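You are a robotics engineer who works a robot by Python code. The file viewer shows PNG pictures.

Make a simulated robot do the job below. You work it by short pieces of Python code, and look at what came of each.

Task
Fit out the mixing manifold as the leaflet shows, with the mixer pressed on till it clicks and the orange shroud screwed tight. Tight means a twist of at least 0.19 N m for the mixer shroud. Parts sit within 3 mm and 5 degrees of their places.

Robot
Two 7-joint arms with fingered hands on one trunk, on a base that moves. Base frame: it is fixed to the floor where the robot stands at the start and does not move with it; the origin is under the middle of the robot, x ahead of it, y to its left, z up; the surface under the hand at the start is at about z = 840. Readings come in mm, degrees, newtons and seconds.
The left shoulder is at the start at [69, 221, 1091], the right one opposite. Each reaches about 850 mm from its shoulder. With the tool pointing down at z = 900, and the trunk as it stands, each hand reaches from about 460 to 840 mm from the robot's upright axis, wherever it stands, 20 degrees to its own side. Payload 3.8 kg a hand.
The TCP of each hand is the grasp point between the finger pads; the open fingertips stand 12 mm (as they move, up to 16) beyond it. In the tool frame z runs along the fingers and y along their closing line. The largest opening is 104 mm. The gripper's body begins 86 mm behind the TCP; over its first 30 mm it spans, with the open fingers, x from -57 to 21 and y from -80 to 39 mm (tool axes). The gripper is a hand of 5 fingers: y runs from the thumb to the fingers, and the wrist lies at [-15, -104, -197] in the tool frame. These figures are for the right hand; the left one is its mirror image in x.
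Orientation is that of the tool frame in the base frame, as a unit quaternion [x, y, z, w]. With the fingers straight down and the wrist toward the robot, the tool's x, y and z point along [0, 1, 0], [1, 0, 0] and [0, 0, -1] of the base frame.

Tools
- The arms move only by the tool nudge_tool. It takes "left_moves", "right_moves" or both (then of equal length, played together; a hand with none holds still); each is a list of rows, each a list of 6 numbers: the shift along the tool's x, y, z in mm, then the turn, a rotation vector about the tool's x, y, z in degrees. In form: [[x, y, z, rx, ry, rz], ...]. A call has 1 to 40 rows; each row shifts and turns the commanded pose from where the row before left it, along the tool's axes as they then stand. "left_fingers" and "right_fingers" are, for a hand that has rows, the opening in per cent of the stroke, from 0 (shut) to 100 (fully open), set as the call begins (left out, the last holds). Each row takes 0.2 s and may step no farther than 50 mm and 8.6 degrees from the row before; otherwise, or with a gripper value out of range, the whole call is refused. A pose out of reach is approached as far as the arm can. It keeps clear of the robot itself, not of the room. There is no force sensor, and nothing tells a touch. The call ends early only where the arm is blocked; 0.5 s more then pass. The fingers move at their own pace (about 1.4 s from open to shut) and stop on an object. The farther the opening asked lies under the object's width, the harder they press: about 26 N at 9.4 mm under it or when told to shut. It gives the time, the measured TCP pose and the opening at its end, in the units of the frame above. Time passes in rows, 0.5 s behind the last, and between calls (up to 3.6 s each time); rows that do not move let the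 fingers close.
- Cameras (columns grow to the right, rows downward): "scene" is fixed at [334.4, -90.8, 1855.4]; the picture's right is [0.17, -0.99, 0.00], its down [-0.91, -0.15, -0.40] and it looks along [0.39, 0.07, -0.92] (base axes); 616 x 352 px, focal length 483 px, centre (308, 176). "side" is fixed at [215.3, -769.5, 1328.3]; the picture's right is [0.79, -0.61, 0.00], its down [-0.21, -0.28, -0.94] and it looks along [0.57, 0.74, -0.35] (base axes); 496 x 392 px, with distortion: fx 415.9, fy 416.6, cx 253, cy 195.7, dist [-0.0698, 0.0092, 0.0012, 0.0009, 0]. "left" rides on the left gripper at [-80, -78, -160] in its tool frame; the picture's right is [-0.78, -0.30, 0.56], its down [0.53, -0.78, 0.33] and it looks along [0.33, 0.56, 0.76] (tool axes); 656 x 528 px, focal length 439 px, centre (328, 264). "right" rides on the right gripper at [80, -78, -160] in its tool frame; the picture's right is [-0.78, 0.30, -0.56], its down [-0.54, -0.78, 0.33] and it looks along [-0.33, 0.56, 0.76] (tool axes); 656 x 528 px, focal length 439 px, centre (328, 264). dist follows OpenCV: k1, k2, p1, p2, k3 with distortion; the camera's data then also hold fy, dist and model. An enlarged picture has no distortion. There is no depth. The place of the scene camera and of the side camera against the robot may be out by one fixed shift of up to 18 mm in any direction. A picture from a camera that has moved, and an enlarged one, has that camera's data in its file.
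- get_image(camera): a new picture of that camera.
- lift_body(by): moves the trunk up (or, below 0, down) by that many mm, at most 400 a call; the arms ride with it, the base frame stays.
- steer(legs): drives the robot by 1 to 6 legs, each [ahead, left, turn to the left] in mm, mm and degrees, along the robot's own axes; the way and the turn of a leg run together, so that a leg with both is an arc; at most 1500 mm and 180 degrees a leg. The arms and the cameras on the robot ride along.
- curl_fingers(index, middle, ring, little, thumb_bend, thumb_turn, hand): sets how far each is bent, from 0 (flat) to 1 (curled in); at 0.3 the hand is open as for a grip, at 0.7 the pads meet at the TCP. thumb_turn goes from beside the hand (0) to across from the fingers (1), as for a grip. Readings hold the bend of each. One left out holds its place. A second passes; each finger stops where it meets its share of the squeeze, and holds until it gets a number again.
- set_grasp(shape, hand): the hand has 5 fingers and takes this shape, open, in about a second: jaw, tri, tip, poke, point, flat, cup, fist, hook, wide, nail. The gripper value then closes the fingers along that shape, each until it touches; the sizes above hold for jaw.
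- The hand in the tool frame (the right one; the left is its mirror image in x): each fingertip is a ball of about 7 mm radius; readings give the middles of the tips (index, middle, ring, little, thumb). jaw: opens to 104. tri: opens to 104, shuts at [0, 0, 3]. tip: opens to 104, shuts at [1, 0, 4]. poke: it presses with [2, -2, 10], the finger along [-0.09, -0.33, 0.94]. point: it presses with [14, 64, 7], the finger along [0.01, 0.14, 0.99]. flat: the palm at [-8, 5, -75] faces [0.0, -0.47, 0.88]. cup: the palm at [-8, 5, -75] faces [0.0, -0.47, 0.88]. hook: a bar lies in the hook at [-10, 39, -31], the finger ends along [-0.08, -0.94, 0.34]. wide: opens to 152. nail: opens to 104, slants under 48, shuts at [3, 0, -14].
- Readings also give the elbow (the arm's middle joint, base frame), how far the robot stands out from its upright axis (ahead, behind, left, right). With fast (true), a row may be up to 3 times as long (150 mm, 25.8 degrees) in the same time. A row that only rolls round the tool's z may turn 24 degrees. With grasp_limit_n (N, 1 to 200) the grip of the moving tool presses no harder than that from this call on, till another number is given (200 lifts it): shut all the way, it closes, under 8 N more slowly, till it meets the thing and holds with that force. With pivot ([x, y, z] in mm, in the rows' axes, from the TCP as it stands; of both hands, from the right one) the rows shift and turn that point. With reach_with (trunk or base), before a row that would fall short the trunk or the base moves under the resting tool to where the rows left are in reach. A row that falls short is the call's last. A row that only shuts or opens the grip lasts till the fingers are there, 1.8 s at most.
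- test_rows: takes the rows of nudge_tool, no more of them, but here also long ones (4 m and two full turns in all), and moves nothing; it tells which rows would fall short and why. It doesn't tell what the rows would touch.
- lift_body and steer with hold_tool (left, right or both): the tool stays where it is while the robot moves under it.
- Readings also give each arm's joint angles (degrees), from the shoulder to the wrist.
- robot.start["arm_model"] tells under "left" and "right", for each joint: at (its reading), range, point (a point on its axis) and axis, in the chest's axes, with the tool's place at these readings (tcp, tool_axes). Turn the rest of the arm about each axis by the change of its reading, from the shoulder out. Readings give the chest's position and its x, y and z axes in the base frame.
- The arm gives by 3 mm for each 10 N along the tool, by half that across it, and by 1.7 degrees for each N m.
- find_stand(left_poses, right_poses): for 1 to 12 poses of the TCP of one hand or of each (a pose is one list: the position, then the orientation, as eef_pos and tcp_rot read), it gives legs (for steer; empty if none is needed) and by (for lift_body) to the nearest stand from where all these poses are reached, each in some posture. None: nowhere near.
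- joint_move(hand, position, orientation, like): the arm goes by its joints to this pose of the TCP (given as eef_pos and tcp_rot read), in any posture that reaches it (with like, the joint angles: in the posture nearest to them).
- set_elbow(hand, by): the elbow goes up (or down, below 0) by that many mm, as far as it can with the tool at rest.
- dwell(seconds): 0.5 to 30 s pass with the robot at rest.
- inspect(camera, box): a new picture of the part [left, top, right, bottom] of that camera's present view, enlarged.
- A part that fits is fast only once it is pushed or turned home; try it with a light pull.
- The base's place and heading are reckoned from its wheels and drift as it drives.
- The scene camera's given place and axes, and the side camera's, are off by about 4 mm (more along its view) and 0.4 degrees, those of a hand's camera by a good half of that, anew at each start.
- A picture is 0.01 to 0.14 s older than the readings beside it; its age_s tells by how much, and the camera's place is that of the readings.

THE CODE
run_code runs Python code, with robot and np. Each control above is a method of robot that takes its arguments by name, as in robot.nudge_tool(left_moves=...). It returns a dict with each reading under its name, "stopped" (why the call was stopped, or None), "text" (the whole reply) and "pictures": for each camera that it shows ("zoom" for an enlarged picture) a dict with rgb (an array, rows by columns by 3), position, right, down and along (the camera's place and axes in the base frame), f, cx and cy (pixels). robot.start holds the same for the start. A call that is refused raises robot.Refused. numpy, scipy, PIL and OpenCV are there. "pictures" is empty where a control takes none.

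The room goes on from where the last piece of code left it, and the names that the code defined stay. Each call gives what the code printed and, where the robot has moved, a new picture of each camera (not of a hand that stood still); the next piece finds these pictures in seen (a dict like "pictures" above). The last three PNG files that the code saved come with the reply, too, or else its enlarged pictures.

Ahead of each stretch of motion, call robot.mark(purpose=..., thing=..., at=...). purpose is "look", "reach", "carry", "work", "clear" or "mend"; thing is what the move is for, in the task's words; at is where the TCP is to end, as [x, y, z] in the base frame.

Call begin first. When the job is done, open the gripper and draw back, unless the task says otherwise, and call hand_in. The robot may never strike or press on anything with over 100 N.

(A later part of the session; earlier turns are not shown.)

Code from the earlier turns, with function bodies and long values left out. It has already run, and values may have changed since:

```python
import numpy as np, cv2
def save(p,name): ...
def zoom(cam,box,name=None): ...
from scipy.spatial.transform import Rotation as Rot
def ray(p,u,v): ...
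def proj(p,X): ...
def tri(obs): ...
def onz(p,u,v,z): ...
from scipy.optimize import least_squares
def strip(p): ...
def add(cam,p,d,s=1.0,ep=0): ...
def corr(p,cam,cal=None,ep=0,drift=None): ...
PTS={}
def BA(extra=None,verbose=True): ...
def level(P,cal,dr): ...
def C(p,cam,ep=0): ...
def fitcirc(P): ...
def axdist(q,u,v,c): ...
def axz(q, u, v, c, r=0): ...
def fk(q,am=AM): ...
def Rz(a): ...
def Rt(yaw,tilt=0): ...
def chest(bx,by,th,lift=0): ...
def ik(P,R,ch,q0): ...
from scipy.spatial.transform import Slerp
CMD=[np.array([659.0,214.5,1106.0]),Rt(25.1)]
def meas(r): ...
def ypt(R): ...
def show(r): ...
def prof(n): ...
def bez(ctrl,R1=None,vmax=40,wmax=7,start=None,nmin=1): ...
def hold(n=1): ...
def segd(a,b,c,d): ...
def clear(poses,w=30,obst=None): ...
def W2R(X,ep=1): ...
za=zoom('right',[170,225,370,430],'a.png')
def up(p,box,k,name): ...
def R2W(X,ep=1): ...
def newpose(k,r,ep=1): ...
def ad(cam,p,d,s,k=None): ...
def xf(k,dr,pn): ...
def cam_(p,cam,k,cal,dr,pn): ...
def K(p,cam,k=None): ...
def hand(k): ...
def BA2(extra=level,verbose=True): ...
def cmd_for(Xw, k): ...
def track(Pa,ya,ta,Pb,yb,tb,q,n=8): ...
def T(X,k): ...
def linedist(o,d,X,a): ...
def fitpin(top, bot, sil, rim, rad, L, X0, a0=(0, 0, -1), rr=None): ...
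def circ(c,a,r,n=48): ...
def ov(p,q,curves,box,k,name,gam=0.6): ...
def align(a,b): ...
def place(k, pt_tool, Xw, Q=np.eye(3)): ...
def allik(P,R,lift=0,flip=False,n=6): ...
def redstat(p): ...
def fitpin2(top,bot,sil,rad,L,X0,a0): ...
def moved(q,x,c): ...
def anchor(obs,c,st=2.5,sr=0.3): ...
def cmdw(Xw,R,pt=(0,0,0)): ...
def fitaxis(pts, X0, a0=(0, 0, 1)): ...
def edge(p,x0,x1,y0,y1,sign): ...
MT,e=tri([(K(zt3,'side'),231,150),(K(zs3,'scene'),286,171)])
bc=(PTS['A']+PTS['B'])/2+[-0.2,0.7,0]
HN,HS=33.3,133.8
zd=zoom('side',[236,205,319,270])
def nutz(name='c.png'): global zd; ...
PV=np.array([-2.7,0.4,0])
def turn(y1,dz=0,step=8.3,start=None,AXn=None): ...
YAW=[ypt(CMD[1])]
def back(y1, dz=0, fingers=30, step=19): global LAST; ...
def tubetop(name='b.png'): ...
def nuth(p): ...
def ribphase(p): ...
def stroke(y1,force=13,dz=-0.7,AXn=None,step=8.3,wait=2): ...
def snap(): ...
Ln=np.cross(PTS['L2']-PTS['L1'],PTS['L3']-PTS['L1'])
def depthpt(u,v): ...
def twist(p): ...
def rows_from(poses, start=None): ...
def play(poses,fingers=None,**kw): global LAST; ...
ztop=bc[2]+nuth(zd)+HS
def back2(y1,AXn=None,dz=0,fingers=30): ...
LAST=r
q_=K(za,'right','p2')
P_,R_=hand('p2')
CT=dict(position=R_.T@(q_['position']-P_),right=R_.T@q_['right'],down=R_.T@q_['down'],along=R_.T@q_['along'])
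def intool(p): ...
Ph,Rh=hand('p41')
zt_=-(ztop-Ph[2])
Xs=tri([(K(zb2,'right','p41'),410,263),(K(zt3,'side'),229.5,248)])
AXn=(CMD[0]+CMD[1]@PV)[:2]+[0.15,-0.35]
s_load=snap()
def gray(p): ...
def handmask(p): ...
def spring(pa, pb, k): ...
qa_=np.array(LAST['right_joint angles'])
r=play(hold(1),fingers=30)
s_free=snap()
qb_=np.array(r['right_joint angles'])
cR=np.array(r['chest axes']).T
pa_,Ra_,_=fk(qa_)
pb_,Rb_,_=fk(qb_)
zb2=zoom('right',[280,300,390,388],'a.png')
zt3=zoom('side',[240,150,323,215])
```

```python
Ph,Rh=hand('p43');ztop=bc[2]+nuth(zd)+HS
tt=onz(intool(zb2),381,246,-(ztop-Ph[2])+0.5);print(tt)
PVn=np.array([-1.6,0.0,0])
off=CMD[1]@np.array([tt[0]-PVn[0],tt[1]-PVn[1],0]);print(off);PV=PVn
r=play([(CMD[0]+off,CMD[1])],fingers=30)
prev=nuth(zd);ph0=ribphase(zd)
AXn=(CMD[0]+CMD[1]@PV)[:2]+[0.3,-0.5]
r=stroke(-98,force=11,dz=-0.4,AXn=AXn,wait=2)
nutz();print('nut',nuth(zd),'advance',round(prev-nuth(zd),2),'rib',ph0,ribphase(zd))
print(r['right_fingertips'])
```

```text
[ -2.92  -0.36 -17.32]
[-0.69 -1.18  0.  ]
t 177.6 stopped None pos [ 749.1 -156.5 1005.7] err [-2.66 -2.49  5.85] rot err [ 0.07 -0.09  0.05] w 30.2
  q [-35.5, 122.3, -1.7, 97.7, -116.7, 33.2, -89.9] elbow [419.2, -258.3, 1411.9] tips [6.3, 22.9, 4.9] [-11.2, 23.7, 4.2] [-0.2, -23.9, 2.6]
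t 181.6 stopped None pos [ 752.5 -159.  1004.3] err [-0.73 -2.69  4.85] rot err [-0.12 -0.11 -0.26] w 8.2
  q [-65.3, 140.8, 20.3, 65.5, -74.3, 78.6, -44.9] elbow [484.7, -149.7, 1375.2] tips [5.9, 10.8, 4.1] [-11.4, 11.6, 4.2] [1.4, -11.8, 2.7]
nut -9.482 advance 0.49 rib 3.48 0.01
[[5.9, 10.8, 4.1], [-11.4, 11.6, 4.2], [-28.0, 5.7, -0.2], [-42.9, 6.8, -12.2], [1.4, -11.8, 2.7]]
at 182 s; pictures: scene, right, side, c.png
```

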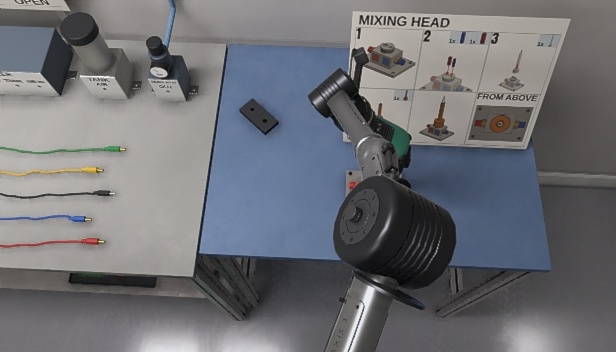

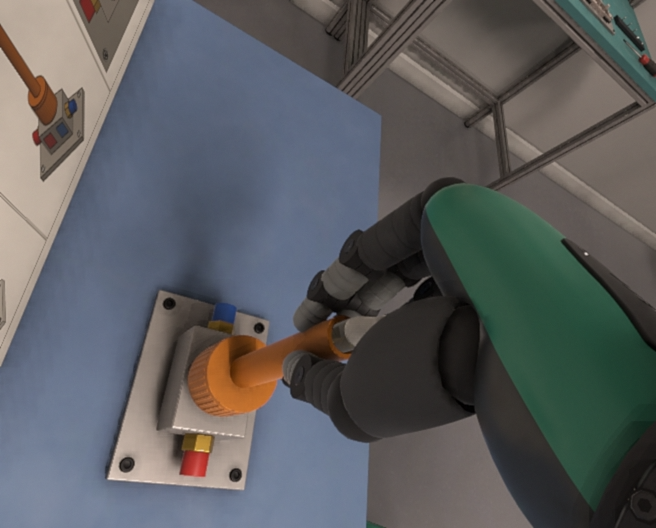

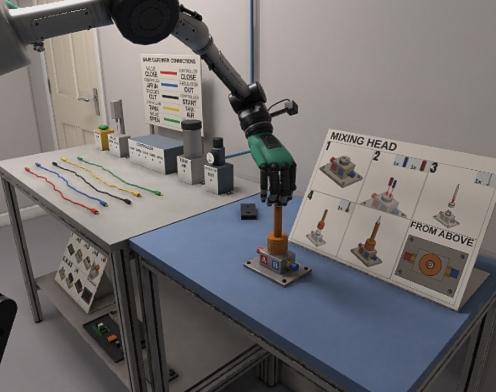

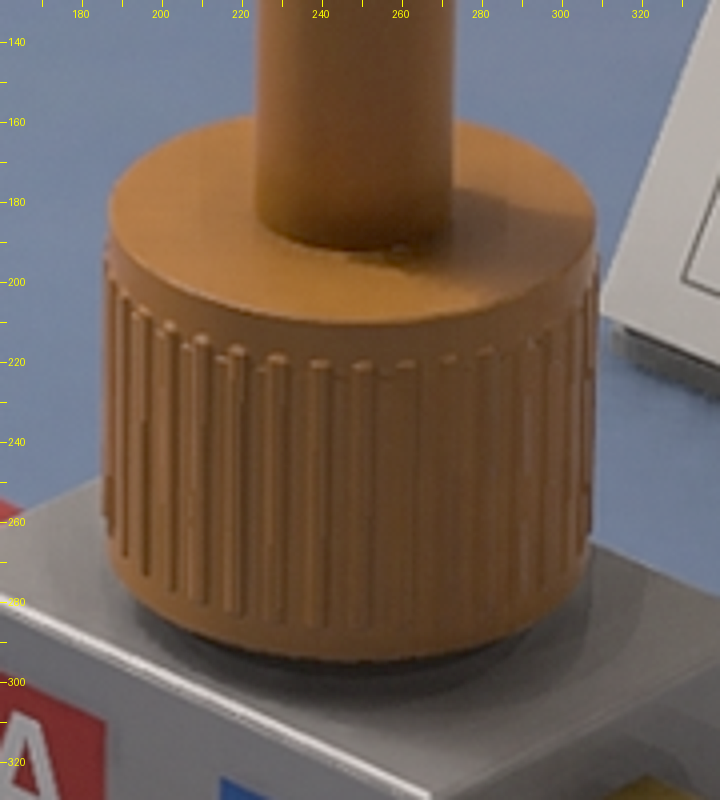

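```python
def back(y1,fingers=30,n=9):
    global LAST
    A=round(y1-YAW[0],1);du=np.diff(np.r_[0,np.round(prof(n)*A,1)])
    rows=[[0,0,0,0,0,0]]+[[0,0,0,0,0,float(-round(d,1))] for d in du]
    t=robot.test_rows(right_moves=rows)['text'];assert t.startswith('every row'),t
    r=robot.nudge_tool(right_moves=rows,right_fingers=fingers,pivot=[float(v) for v in PV])
    c=CMD[0]+CMD[1]@PV;CMD[1]=CMD[1]@Rot.from_euler('z',-A,degrees=True).as_matrix();CMD[0]=c-CMD[1]@PV;YAW[0]=y1;LAST=r;show(r);return r
def ringcentre(p):
    # centre of the shroud's top in the tool frame, from the tube's outline and the ring's near edge
    im=np.asarray(p['rgb']).astype(int);m=((im[...,0]-im[...,2])>38)&(im[...,0]>1.3*im[...,1]);return m
back(20);newpose('p44',LAST)
zb2=zoom('right',[280,300,390,388],'a.png')
zt3=zoom('side',[240,150,323,215]);up(zt3,(150,100,330,380),3,'b.png')
```

```text
t 185.2 stopped None pos [ 748.4 -157.2 1006.3] err [-2.7  -2.62  6.85] rot err [0.16 0.03 0.2 ] w 29.5
  q [-27.7, 110.4, -4.4, 91.5, -77.8, 19.7, -168.5] elbow [389.2, -298.7, 1375.0] tips [6.0, 22.4, 3.7] [-12.4, 22.8, 3.8] [-0.3, -24.0, 2.9]
at 185 s; pictures: scene, right, side, a.png, b.png
```

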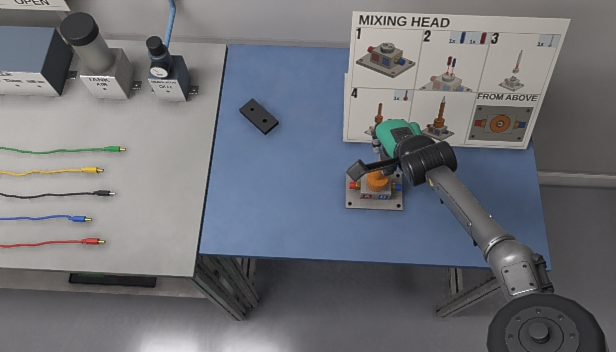

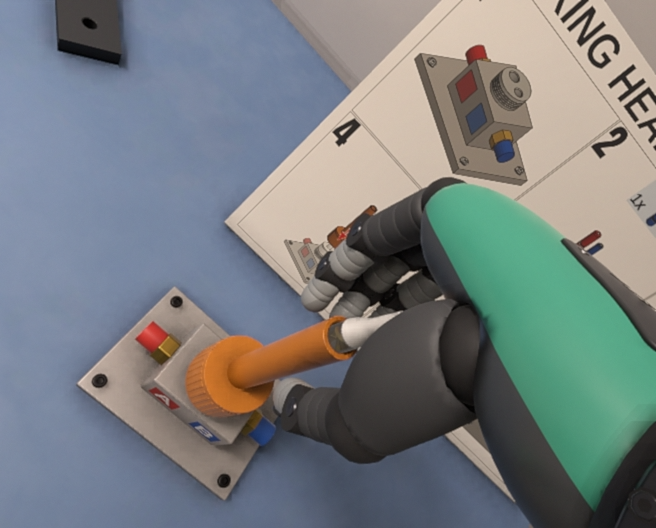

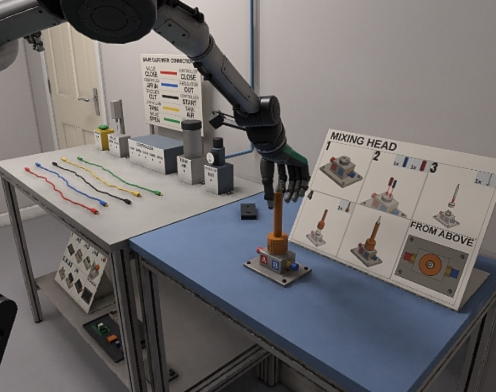

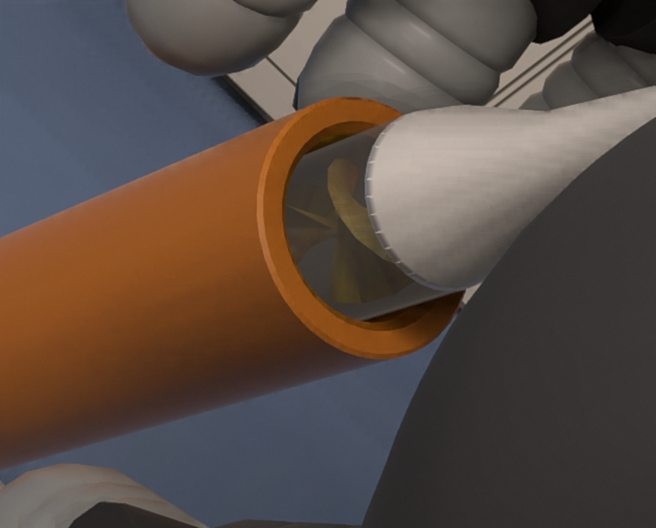

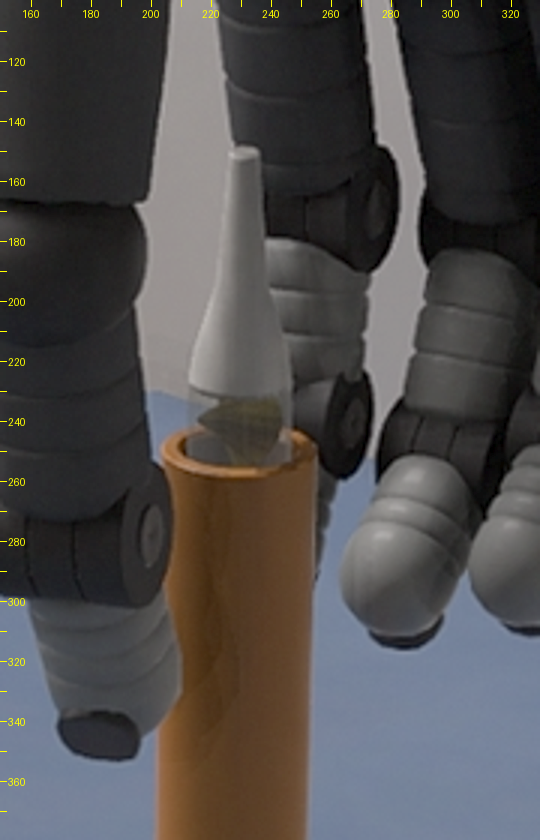

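```python
print(onz(intool(zb2),362,228,-16.3))
prev=nuth(zd);ph0=ribphase(zd)
r=stroke(-98,force=11,dz=-0.5,wait=2)
nutz();print('nut',nuth(zd),'advance',round(prev-nuth(zd),2),'rib',ph0,ribphase(zd))
print(r['right_fingertips'],twist(snap()))
```

```text
[ -1.66   0.59 -16.3 ]
t 190.1 stopped None pos [ 756.1 -160.7 1004.5] err [ 2.86 -4.38  5.55] rot err [-0.36 -0.2   0.09] w 7.1
  q [-65.9, 140.9, 20.8, 64.7, -74.7, 78.7, -45.4] elbow [484.2, -149.4, 1370.9] tips [6.1, 4.6, 2.0] [-12.0, 12.9, 5.3] [2.7, -8.8, 1.8]
nut -9.664 advance 0.18 rib 0.01 8.14
[[6.1, 4.6, 2.0], [-12.0, 12.9, 5.3], [-28.0, 4.8, 0.1], [-42.3, 7.3, -11.7], [2.7, -8.8, 1.8]] (array([ 5.81, -0.42, -2.58, -0.06,  0.01, -0.09]), 0.17)
at 190 s; pictures: scene, right, side, c.png
```

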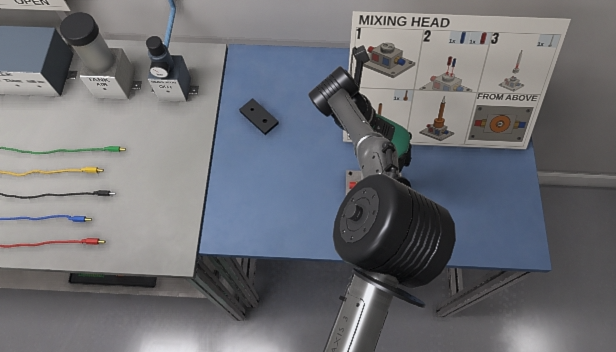

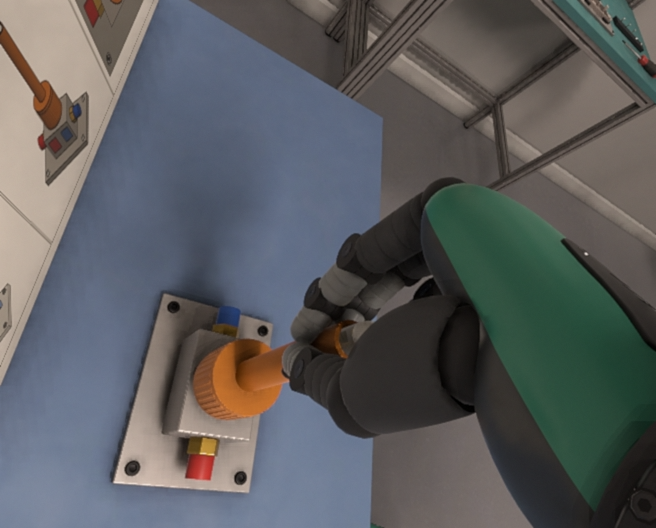

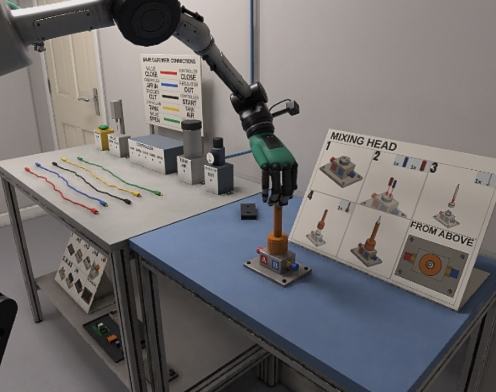

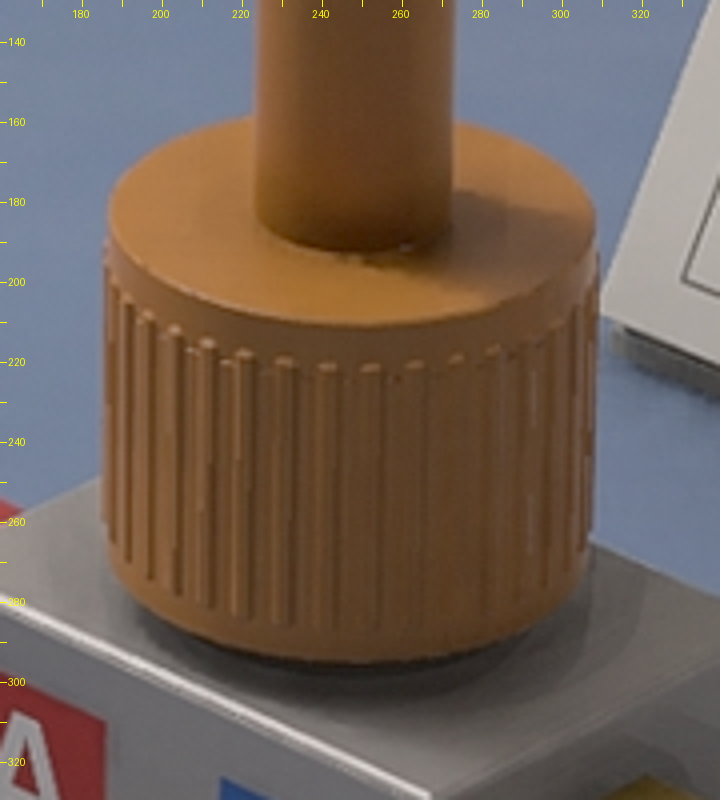

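```python
t0=twist(snap())[0]
r=robot.set_grasp(shape='tri',hand='right');LAST=r;show(r);newpose('p45',r)
t1=twist(snap())[0];print('spring-back',t1-t0)
nutz();print('nut',nuth(zd),ribphase(zd))
Pm,Rm_=meas(r);CMD[0]=Pm-np.array([-1.0,-0.5,1.0]);CMD[1]=Rt(-98)
TH=35
def nutpose(yaw,z=913,c=None,x0=1.9):
    c=(W2R(bc)-np.array([-1.6,-0.5,0])) if c is None else c
    return np.array([c[0],c[1],z])-Rz(yaw)@np.array([0,x0,0])-Rz(yaw)@np.array([-0.5,0,0]),Rt(yaw,TH)
Pn,Rn=nutpose(-25)
n=17;u=prof(n);sm=lambda t:np.clip(t,0,1)**2*(3-2*np.clip(t,0,1))
path=[]
for s in u:
    th=TH*min(1,s/0.62);yw=-98+73*s;zf=sm((s-0.3)/0.7)
    P=CMD[0]+(Pn-CMD[0])*np.array([s,s,zf]);path.append((P,Rt(yw,th)))
cw=W2R(bc)+[1.6,0.5,0]
for P,R in path:
    pts=np.array([R.T@(np.array([cw[0],cw[1],z])-P) for z in np.arange(925,1059,2.)]);rad=np.where(np.arange(925,1059,2.)<1023,9,6)
    dd=np.hypot(np.clip(pts[:,0]-24,0,None),np.clip(pts[:,2]+72,0,None))-rad
    print(round(P[2]),round(dd.min()),end=' | ')
rows=rows_from(path);print(np.abs(np.array(rows)[:,:3]).max(),np.linalg.norm(np.array(rows)[:,3:],axis=1).max())
ext=[nutpose(y) for y in np.arange(-31,-86,-6)]
print(robot.test_rows(right_moves=rows_from(path+ext))['text'])
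q=np.array(r['right_joint angles'])
for P,R in (path+ext)[::3]:
    q,e,el,w=ik(P,R,(np.array(r['chest position']),np.array(r['chest axes']).T),q);print(q.round(0),round(e,1),el.round(0),w.round(0))
```

```text
t 191.0 stopped None pos [ 751.2 -160.1 1004.4] err [-2.04 -3.78  5.45] rot err [-0.22  0.13  0.09] w 98.0
  q [-65.6, 140.7, 20.6, 65.5, -74.6, 78.8, -45.2] elbow [485.1, -148.0, 1372.7] tips [8.2, 54.4, 4.1] [-10.0, 57.8, 5.4] [-0.2, -56.6, 1.9]
spring-back [-6.26  0.4  -0.13  0.03  0.28  0.02]
nut -9.623 8.05
1003 12 | 1003 12 | 1003 13 | 1003 13 | 1003 14 | 1002 14 | 997 11 | 988 7 | 977 11 | 964 16 | 951 13 | 938 14 | 927 14 | 918 14 | 914 14 | 913 15 | 913 15 | 11.0 6.439720490828775
right hand would fall short: row 13, 15 (row 13: joint 1, 5 at its end (1 is at the shoulder); short by 12.0 mm and 5.0 degrees; another posture of the arm reaches the last pose; with reach_with the robot looks for a place from which the rows are in reach)
right fingertips at the last pose, as now bent (base frame): [[762.0, -218.0, 917.0], [747.0, -219.0, 906.0], [696.0, -158.0, 944.0], [684.0, -157.0, 941.0], [743.0, -102.0, 912.0]]
[-63. 144.  14.  68. -70.  74. -45.] 0.9 [ 484. -138. 1384.] [ 745.  -54. 1201.]
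[-52. 141.   6.  87. -88.  59. -34.] 0.0 [ 466. -162. 1418.] [ 685.  -63. 1194.]
[ -45.  133.   -0.  101. -120.   48.  -18.] 0.0 [ 445. -210. 1423.] [ 627.  -98. 1172.]
[ -45.  113.   -0.  104. -160.   42.   -8.] 0.0 [ 414. -284. 1364.] [ 588. -153. 1117.]
[ -63.   96.   25.   96. -161.   28.  -37.] 13.5 [ 375. -325. 1300.] [ 598. -199. 1093.]
[ -63.   96.   23.   91. -161.   13.  -45.] 17.8 [ 373. -326. 1298.] [ 605. -231. 1085.]
[ -63.   98.   23.   95. -161.   26.  -35.] 21.0 [ 382. -320. 1304.] [ 600. -201. 1087.]
[ -63.  117.   11.   97. -161.   43.    1.] 6.8 [ 440. -259. 1340.] [ 591. -144. 1071.]
[ -63.  140.    0.   98. -140.   46.   22.] 8.5 [ 480. -166. 1376.] [ 597. -101. 1075.]
at 191 s; pictures: scene, right, side, c.png
```

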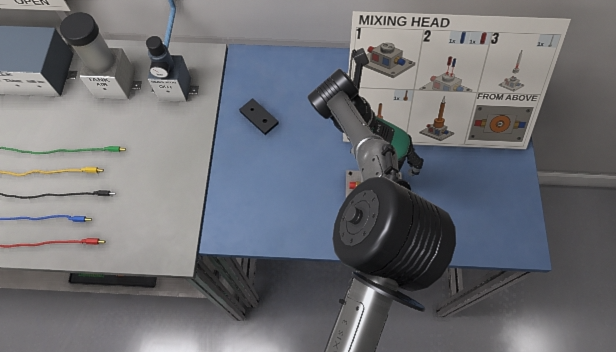

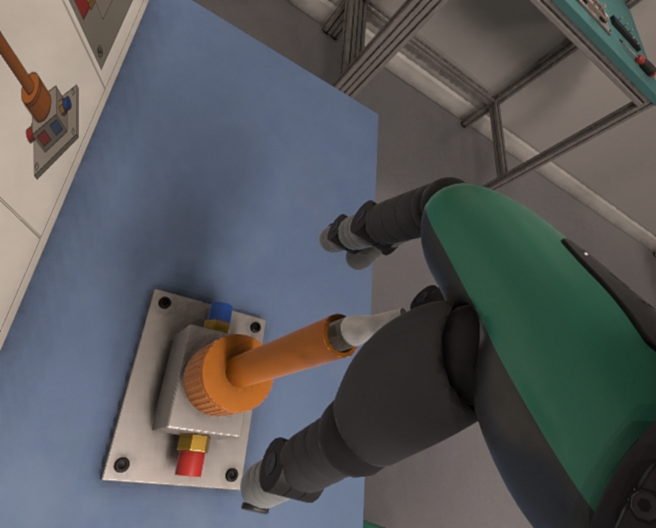

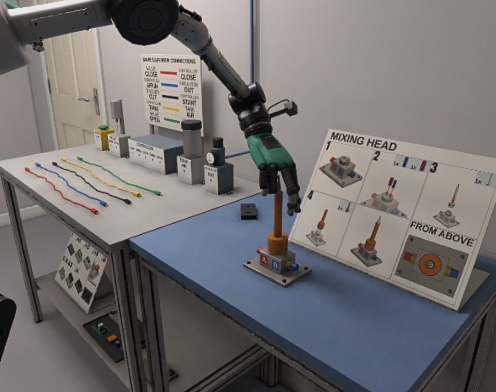

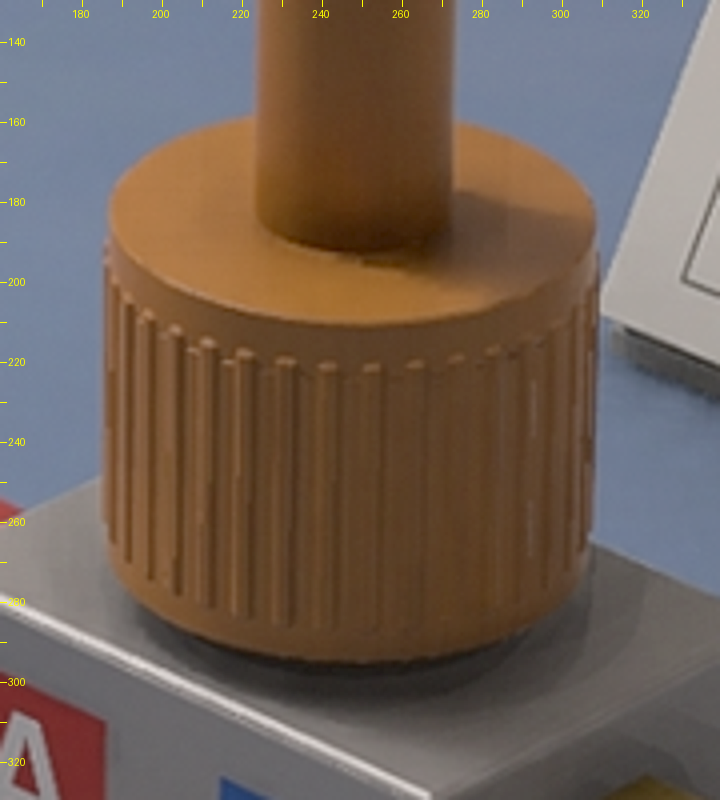

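```python
c200=(np.array(LAST['chest position']),np.array(LAST['chest axes']).T)
c0=(np.array([127.5,123.6,1099.0]),np.array([[0.8871,0.413,-0.2061],[-0.422,0.9066,0.0],[0.1869,0.087,0.9785]]).T)
def chest_at(l):
    s=l/200;return c0[0]+(c200[0]-c0[0])*s,Slerp([0,1],Rot.from_matrix([c0[1],c200[1]]))(s).as_matrix()
for l in (0,50,105):
    for yw in (-20,-40,-60,-80):
        out=[]
        for q0_ in ([15,72,30,108,-110,50,-120],[-20,100,15,100,-110,40,-100],[-45,125,5,100,-140,45,-20]):
            q,e,el,w=ik(*nutpose(yw),chest_at(l),np.array(q0_,float));out.append(f'{q.round(0)} e{e:.0f} el{el[2]:.0f}')
        print(l,yw,' | '.join(out))
```

```text
0 -20 [ -12.   51.   48.  112. -118.   68. -132.] e0 el932 | [ -30.   60.   55.  112. -111.   57. -127.] e0 el985 | [  20.  131.  -47.  112. -152.   -4.  -37.] e0 el1266
0 -40 [ -11.   50.   43.  121. -140.   74. -105.] e0 el922 | [ -29.   59.   52.  121. -134.   65.  -95.] e0 el982 | [  15.  137.  -41.  121. -154.   17.  -14.] e0 el1291
0 -60 [  -7.   54.   33.  125. -156.   87.  -80.] e0 el931 | [ -25.   66.   43.  125. -148.   81.  -68.] e0 el996 | [   6.  142.  -31.  125. -135.   36.   -7.] e0 el1307
0 -80 [   4.   65.   16.  122. -159.  103.  -53.] e0 el974 | [  11.  114.  -16.  122. -128.   76.  -19.] e0 el1202 | [   0.  136.  -17.  122. -118.   59.   -6.] e0 el1286
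50 -20 [ -16.   51.   41.  108. -120.   58. -133.] e0 el982 | [ -35.   62.   47.  108. -114.   47. -125.] e0 el1044 | [  16.  120.  -46.  108. -160.    2.  -35.] e0 el1272
50 -40 [ -14.   48.   36.  117. -145.   66. -103.] e0 el966 | [ -32.   61.   42.  117. -141.   57.  -90.] e0 el1036 | [   6.  126.  -38.  117. -161.   23.  -12.] e0 el1301
50 -60 [ -11.   53.   26.  121. -161.   80.  -75.] e0 el980 | [  12.  114.  -31.  121. -143.   53.  -23.] e0 el1251 | [  -5.  132.  -26.  121. -144.   42.   -4.] e0 el1317
50 -80 [   1.   67.    6.  118. -161.   96.  -46.] e0 el1030 | [ -20.   90.   15.  118. -145.   87.  -28.] e0 el1137 | [ -14.  127.  -10.  118. -127.   63.   -3.] e0 el1292
105 -20 [ -19.   52.   32.  102. -122.   48. -132.] e0 el1040 | [ -38.   67.   35.  102. -116.   34. -121.] e0 el1115 | [   9.  108.  -42.  102. -161.    6.  -42.] e0 el1274
105 -40 [ -15.   45.   28.  111. -151.   58. -102.] e0 el1012 | [ -32.   64.   30.  111. -148.   49.  -82.] e0 el1096 | [   3.  109.  -35.  111. -161.   30.  -25.] e0 el1283
105 -60 [ -20.   67.   15.  114. -161.   69.  -56.] e0 el1094 | [ -25.   73.   17.  114. -159.   67.  -51.] e0 el1122 | [ -21.  120.  -15.  114. -151.   47.   -5.] e0 el1314
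105 -80 [   7.   72.  -14.  111. -161.   88.  -36.] e0 el1105 | [ -42.  106.   19.  111. -142.   75.  -11.] e0 el1240 | [ -35.  120.    3.  111. -134.   66.   -0.] e0 el1296
at 191 s; pictures: none, as the robot has not moved
```

```python
def swing(y1,n=16,t0=0.3):
    Pn,Rn=nutpose(y1,z=CMD[0][2]);out=[]
    for s in prof(n): out.append((CMD[0]+(Pn-CMD[0])*s,Rt(-98+(y1+98)*s,TH*max(0,(s-t0)/(1-t0)))))
    return out
for y1 in (0,-10,-20):
  for t0 in (0,0.4):
    p=swing(y1,t0=t0);ext=[nutpose(y,z=CMD[0][2]) for y in np.arange(y1-5,y1-41,-5)]
    rows=rows_from(p+ext);print(y1,t0,round(np.linalg.norm(np.array(rows)[:,3:],axis=1).max(),1),robot.test_rows(right_moves=rows)['text'].split('\n')[0][:220])
    q=np.array(LAST['right_joint angles'])
    for i,(P,R) in enumerate(p+ext):
        q,e,el,w=ik(P,R,c200,q)
        if i in (15,19,23): print('    ',q.round(0),round(e,1),el.round(0))
```

```text
0 0 7.8 every row is in reach
     [ -32.  109.  -12.   82. -159.  -20.  -51.] 0.0 [ 390. -306. 1363.]
     [ -13.  105.  -25.   97. -154.    6.  -48.] 0.0 [ 365. -325. 1361.]
     [  -6.  101.  -26.  105. -155.   32.  -38.] 0.0 [ 358. -333. 1342.]
0 0.4 8.5 every row is in reach
     [ -36.  114.  -14.   82. -143.  -23.  -62.] 0.0 [ 402. -292. 1377.]
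     [  -9.  103.  -27.   97. -142.    7.  -61.] 0.0 [ 361. -329. 1354.]
     [   3.   98.  -33.  105. -153.   34.  -43.] 0.0 [ 352. -338. 1330.]
-10 0 7.1 every row is in reach
     [ -21.  107.  -20.   90. -161.   -7.  -45.] 0.0 [ 375. -317. 1364.]
     [ -10.  105.  -26.  102. -158.   19.  -38.] 0.0 [ 362. -327. 1360.]
     [ -11.   96.  -17.  108. -154.   46.  -36.] 0.0 [ 359. -335. 1321.]
-10 0.4 7.9 every row is in reach
     [ -23.  109.  -19.   90. -148.   -8.  -57.] 0.0 [ 380. -313. 1370.]
     [  -3.  102.  -30.  102. -153.   20.  -47.] 0.0 [ 355. -334. 1347.]
     [  -0.   94.  -26.  108. -154.   47.  -39.] 0.0 [ 354. -338. 1310.]
-20 0 6.4 every row is in reach
     [ -14.  106.  -25.   97. -161.    6.  -40.] 0.0 [ 367. -323. 1364.]
     [ -12.  103.  -22.  105. -156.   31.  -34.] 0.0 [ 364. -327. 1354.]
     [ -36.  103.    5.  108. -151.   55.  -23.] 0.0 [ 384. -315. 1340.]
-20 0.4 7.3 every row is in reach
     [ -13.  105.  -25.   97. -156.    6.  -46.] 0.0 [ 365. -325. 1362.]
     [  -7.  101.  -25.  105. -155.   32.  -38.] 0.0 [ 359. -332. 1344.]
     [  -2.   84.  -18.  108. -155.   62.  -40.] 0.0 [ 353. -336. 1265.]
at 191 s; pictures: scene, side
```

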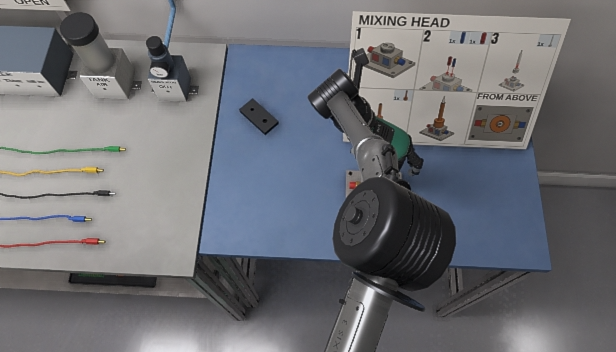

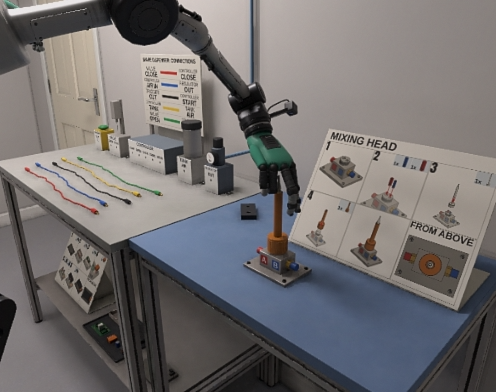

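```python
y1=-28
p=swing(y1,n=14,t0=0.1);ext=[nutpose(y,z=CMD[0][2]) for y in np.arange(y1-5,y1-41,-5)]
rows=rows_from(p+ext);t=robot.test_rows(right_moves=rows)['text'];print(t.split('\n')[0])
assert t.startswith('every row')
robot.mark(purpose='reach',thing='orange shroud',at=[float(p[-1][0][0]),float(p[-1][0][1]),913])
r=play(p,fingers=72);YAW[0]=y1;newpose('p46',r)
print(r['right_fingertips'])
zw=zoom('side',[205,120,365,290],'a.png')
```

```text
every row is in reach
t 194.4 stopped None pos [ 748.7 -161.8 1005.4] err [-1.44 -0.18  2.  ] rot err [ 0.39  0.13 -0.2 ] w 76.0
  q [-8.7, 104.9, -28.0, 101.1, -157.9, 15.8, -39.1] elbow [357.6, -327.5, 1362.8] tips [8.4, 44.5, 3.9] [-8.9, 44.4, 4.3] [-0.2, -45.0, 2.5]
[[8.4, 44.5, 3.9], [-8.9, 44.4, 4.3], [-25.0, -6.9, -54.9], [-36.8, -8.6, -62.3], [-0.2, -45.0, 2.5]]
at 194 s; pictures: scene, right, side, a.png
```

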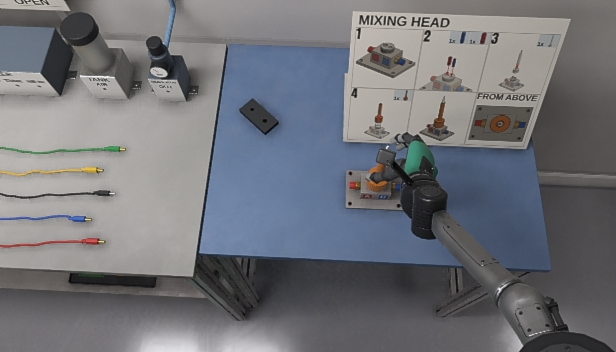

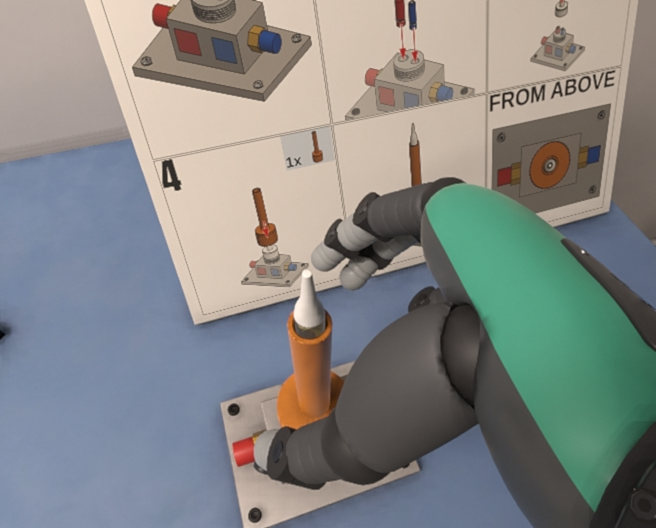

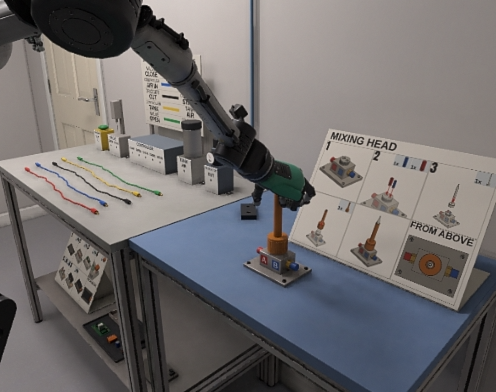

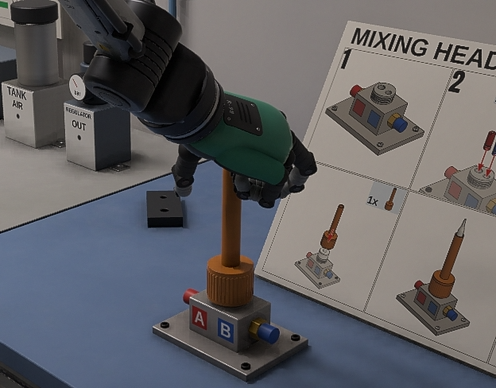

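```python
Pn,Rn=nutpose(y1)
p=bez([Pn],vmax=16);ext=[nutpose(y) for y in np.arange(y1-5,y1-36,-5)]
print(len(p),robot.test_rows(right_moves=rows_from(p+ext))['text'].split('\n')[0])
for l in (200,160,120,100):
    q=np.array(LAST['right_joint angles'])
    for s in np.linspace(0,1,6):
        q,e,el,w=ik(CMD[0]+[0,0,-(200-l)*s],CMD[1],chest_at(200-(200-l)*s),q)
    print(l,q.round(0),round(e,1),el.round(0))
```

```text
9 right hand would fall short: row 13, 15 (row 13: joint 5 at its end (1 is at the shoulder); short by 0.0 mm and 4.0 degrees; another posture of the arm reaches the last pose; with reach_with the robot looks for a place from which the rows are in reach)
200 [ -10.  105.  -27.  101. -157.   16.  -40.] 0.0 [ 362. -328. 1359.]
160 [  -2.  106.  -33.  103. -161.   16.  -36.] 0.0 [ 365. -325. 1324.]
120 [   9.  106.  -41.  105. -161.   16.  -37.] 0.0 [ 364. -326. 1283.]
100 [  14.  106.  -45.  106. -161.   16.  -38.] 0.0 [ 364. -326. 1263.]
at 194 s; pictures: scene, side
```

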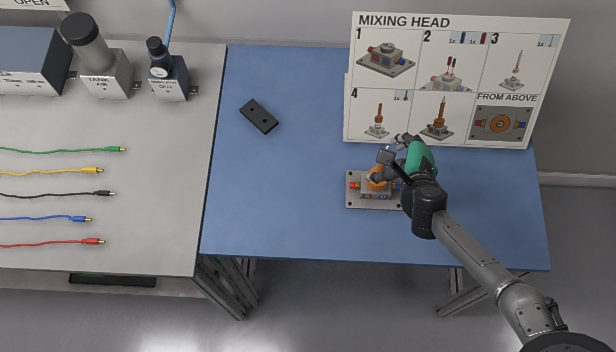

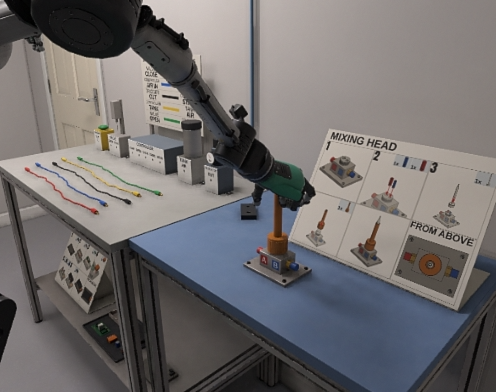

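```python
Pm0,Rm0=meas(LAST)
r=robot.lift_body(by=-78);LAST=r
Pm,Rm_=meas(r);print(Pm-Pm0,np.degrees(Rot.from_matrix(Rm_@Rm0.T).as_rotvec()))
CMD[0]=CMD[0]+(Pm-Pm0);show(r);newpose('p47',r)
zb=zoom('right',[230,230,430,460],'b.png')
zw=zoom('side',[215,190,335,290],'a.png')
zs=zoom('scene',[340,150,430,210],'c.png')
```

```text
[  0.9   0.2 -78.3] [-0.27 -0.04  0.05]
t 196.0 stopped None pos [ 749.6 -161.6  927.1] err [-1.44 -0.18  2.  ] rot err [ 0.12  0.09 -0.15] w 76.0
  q [16.9, 102.2, -47.1, 103.8, -150.1, 17.8, -52.2] elbow [351.3, -337.7, 1267.0] tips [8.4, 44.5, 3.9] [-8.9, 44.4, 4.3] [-0.2, -45.0, 2.5]
at 196 s; pictures: scene, right, left, side, b.png, a.png, c.png
```

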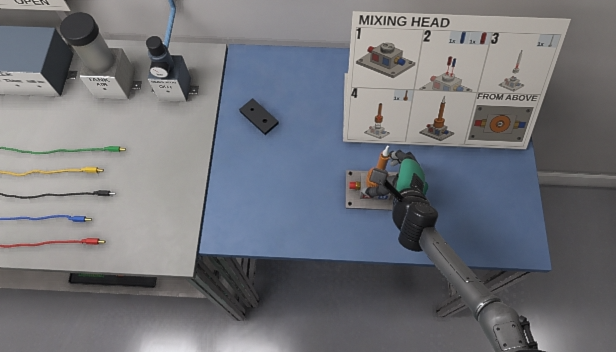

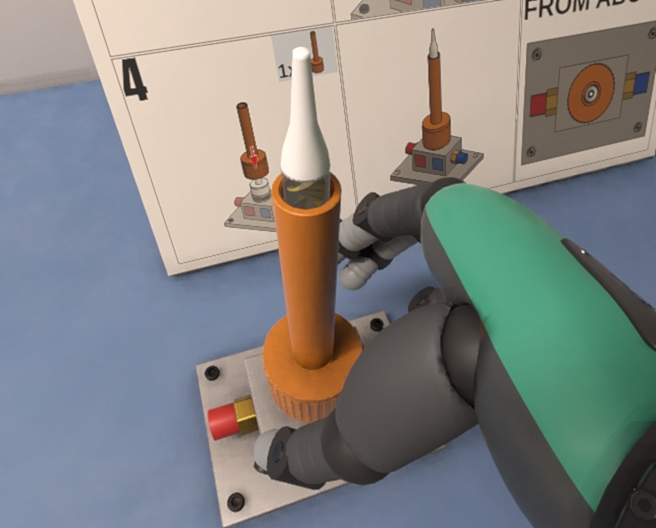

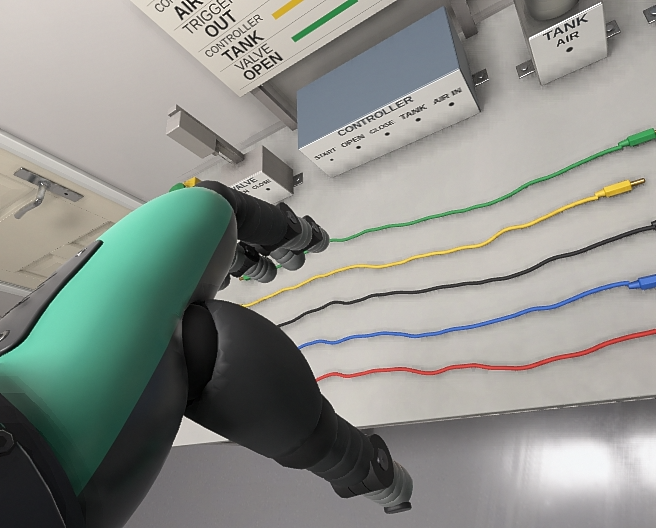

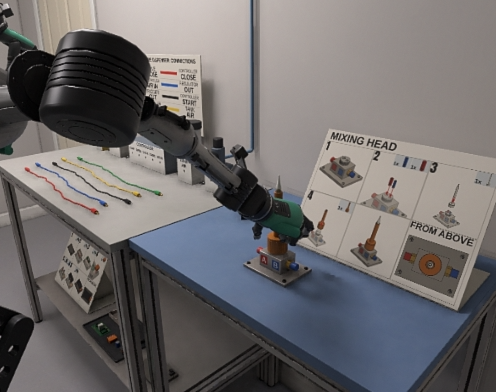

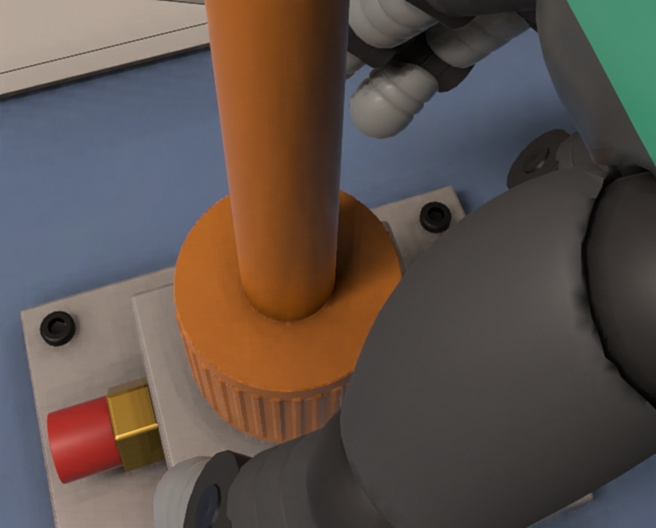

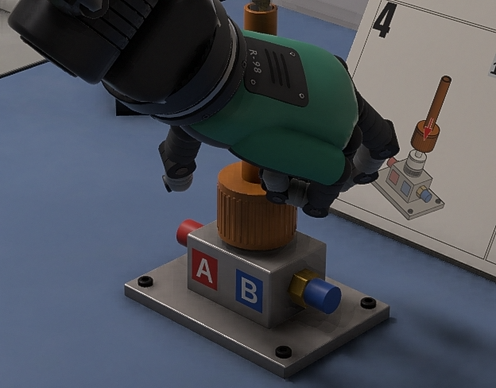

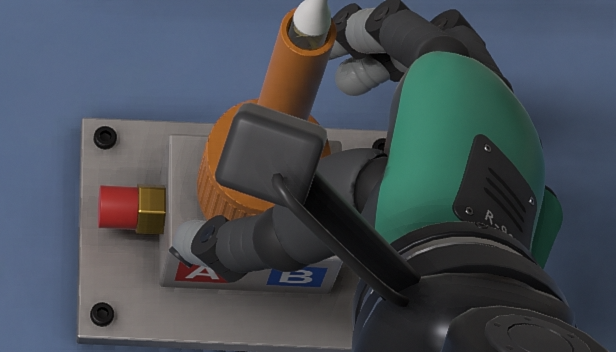

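```python
def handfit(obs,k):
    # true hand pose from known points, with the camera fixed in the tool
    P0_,R0_=hand(k)
    def f(x):
        R=Rot.from_rotvec(np.radians(x[3:])).as_matrix()@R0_;P=P0_+x[:3]
        return np.r_[np.concatenate([(proj(intool(p),R.T@(X-P))-[u,v])/s for p,X,u,v,s in obs]),x[:3]/3,x[3:]/0.3]
    s=least_squares(f,np.zeros(6));print('corr',s.x,'res',s.fun[:-6].round(1))
    return P0_+s.x[:3],Rot.from_rotvec(np.radians(s.x[3:])).as_matrix()@R0_
pf=seen['right']
Ph,Rh=handfit([(zb,PTS['bFL'],57,327,1.5),(zb,PTS['bFR'],435,215,1.5),(zb,PTS['pFL'],21,312,2),(pf,PTS['bNL'],236,501,1),(pf,MT,302,53,2),(pf,PTS['L3'],168,275,1.5),(zb,bc+[0,0,HN-9.63],287.5,286,3)],'p47')
print('TCP-bc',Ph-bc,'yaw',ypt(Rh))
tips=[Ph+Rh@np.array(LAST['right_fingertips'][i]) for i in (0,1,4)]
for t in tips: print(Rz(28)@(t-bc))
```

```text
corr [-0.21  0.16  0.09 -0.17  0.21 -0.07] res [-0.3  0.7  0.3 -0.1  0.4 -0.6 -0.7  1.  -0.3  0.5  0.6  0.1  0.4 -2.2]
TCP-bc [ 0.39 -1.3  29.49] yaw -28.33004060772128
[45.52  7.9  30.9 ]
[45.29 -6.07 20.68]
[-44.04   0.56  27.51]
at 196 s; pictures: none, as the robot has not moved
```

```python
tgt=CMD[0]+Rz(-28)@np.array([-0.4,-0.8,0])+[0,0,-16.4]
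r=play(bez([tgt],vmax=7),fingers=54);newpose('p48',r)
s_open=snap()
zb=zoom('right',[230,230,430,460])
zd0=zoom('side',[236,205,319,270]);up(zd0,(160,130,340,330),4,'a.png')
robot.mark(purpose='work',thing='orange shroud',at=[float(tgt[0]),float(tgt[1]),float(tgt[2])])
r=play(hold(2),fingers=0,grasp_limit_n=12);newpose('p49',r)
print(r['right_fingertips'])
s_grip=snap()
zb=zoom('right',[230,230,430,460],'b.png')
zd=zoom('side',[236,205,319,270]);up(zd,(160,130,340,330),4,'c.png')
def handmask(p):
    m=np.full((528,656),255,np.uint8)
    cv2.fillPoly(m,[np.array([(255,0),(355,0),(365,170),(470,160),(580,220),(656,300),(656,528),(440,528),(330,500),(245,480),(245,330),(255,200)])],0);return m
spring(s_open,s_grip,'p48')
```

```text
t 197.3 stopped None pos [ 748.1 -163.7  910.2] err [-2.21 -1.76  1.54] rot err [-0.03  0.13 -0.16] w 51.1
  q [18.1, 99.8, -49.4, 102.6, -154.4, 17.9, -49.7] elbow [352.0, -335.9, 1256.5] tips [8.7, 32.9, 4.3] [-9.8, 33.5, 4.5] [-0.1, -31.4, 2.7]
t 199.1 stopped None pos [ 748.  -162.6  908.9] err [-2.31 -0.66  0.24] rot err [-0.03  0.13 -0.16] w 37.2
  q [18.1, 99.7, -49.3, 102.5, -154.4, 18.0, -49.8] elbow [352.9, -334.0, 1254.6] tips [9.2, 25.7, 3.8] [-8.7, 24.9, 4.1] [0.2, -25.5, 3.3]
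[[9.2, 25.7, 3.8], [-8.7, 24.9, 4.1], [-24.6, -6.9, -62.7], [-36.6, -7.7, -66.8], [0.2, -25.5, 3.3]]
shift [ 0.45 -0.1  -0.41] turn [-0.04  0.05 -0.03] +- [0.01 0.04 0.01] n 150 med res 0.14
at 199 s; pictures: scene, right, side, a.png, b.png, c.png
```

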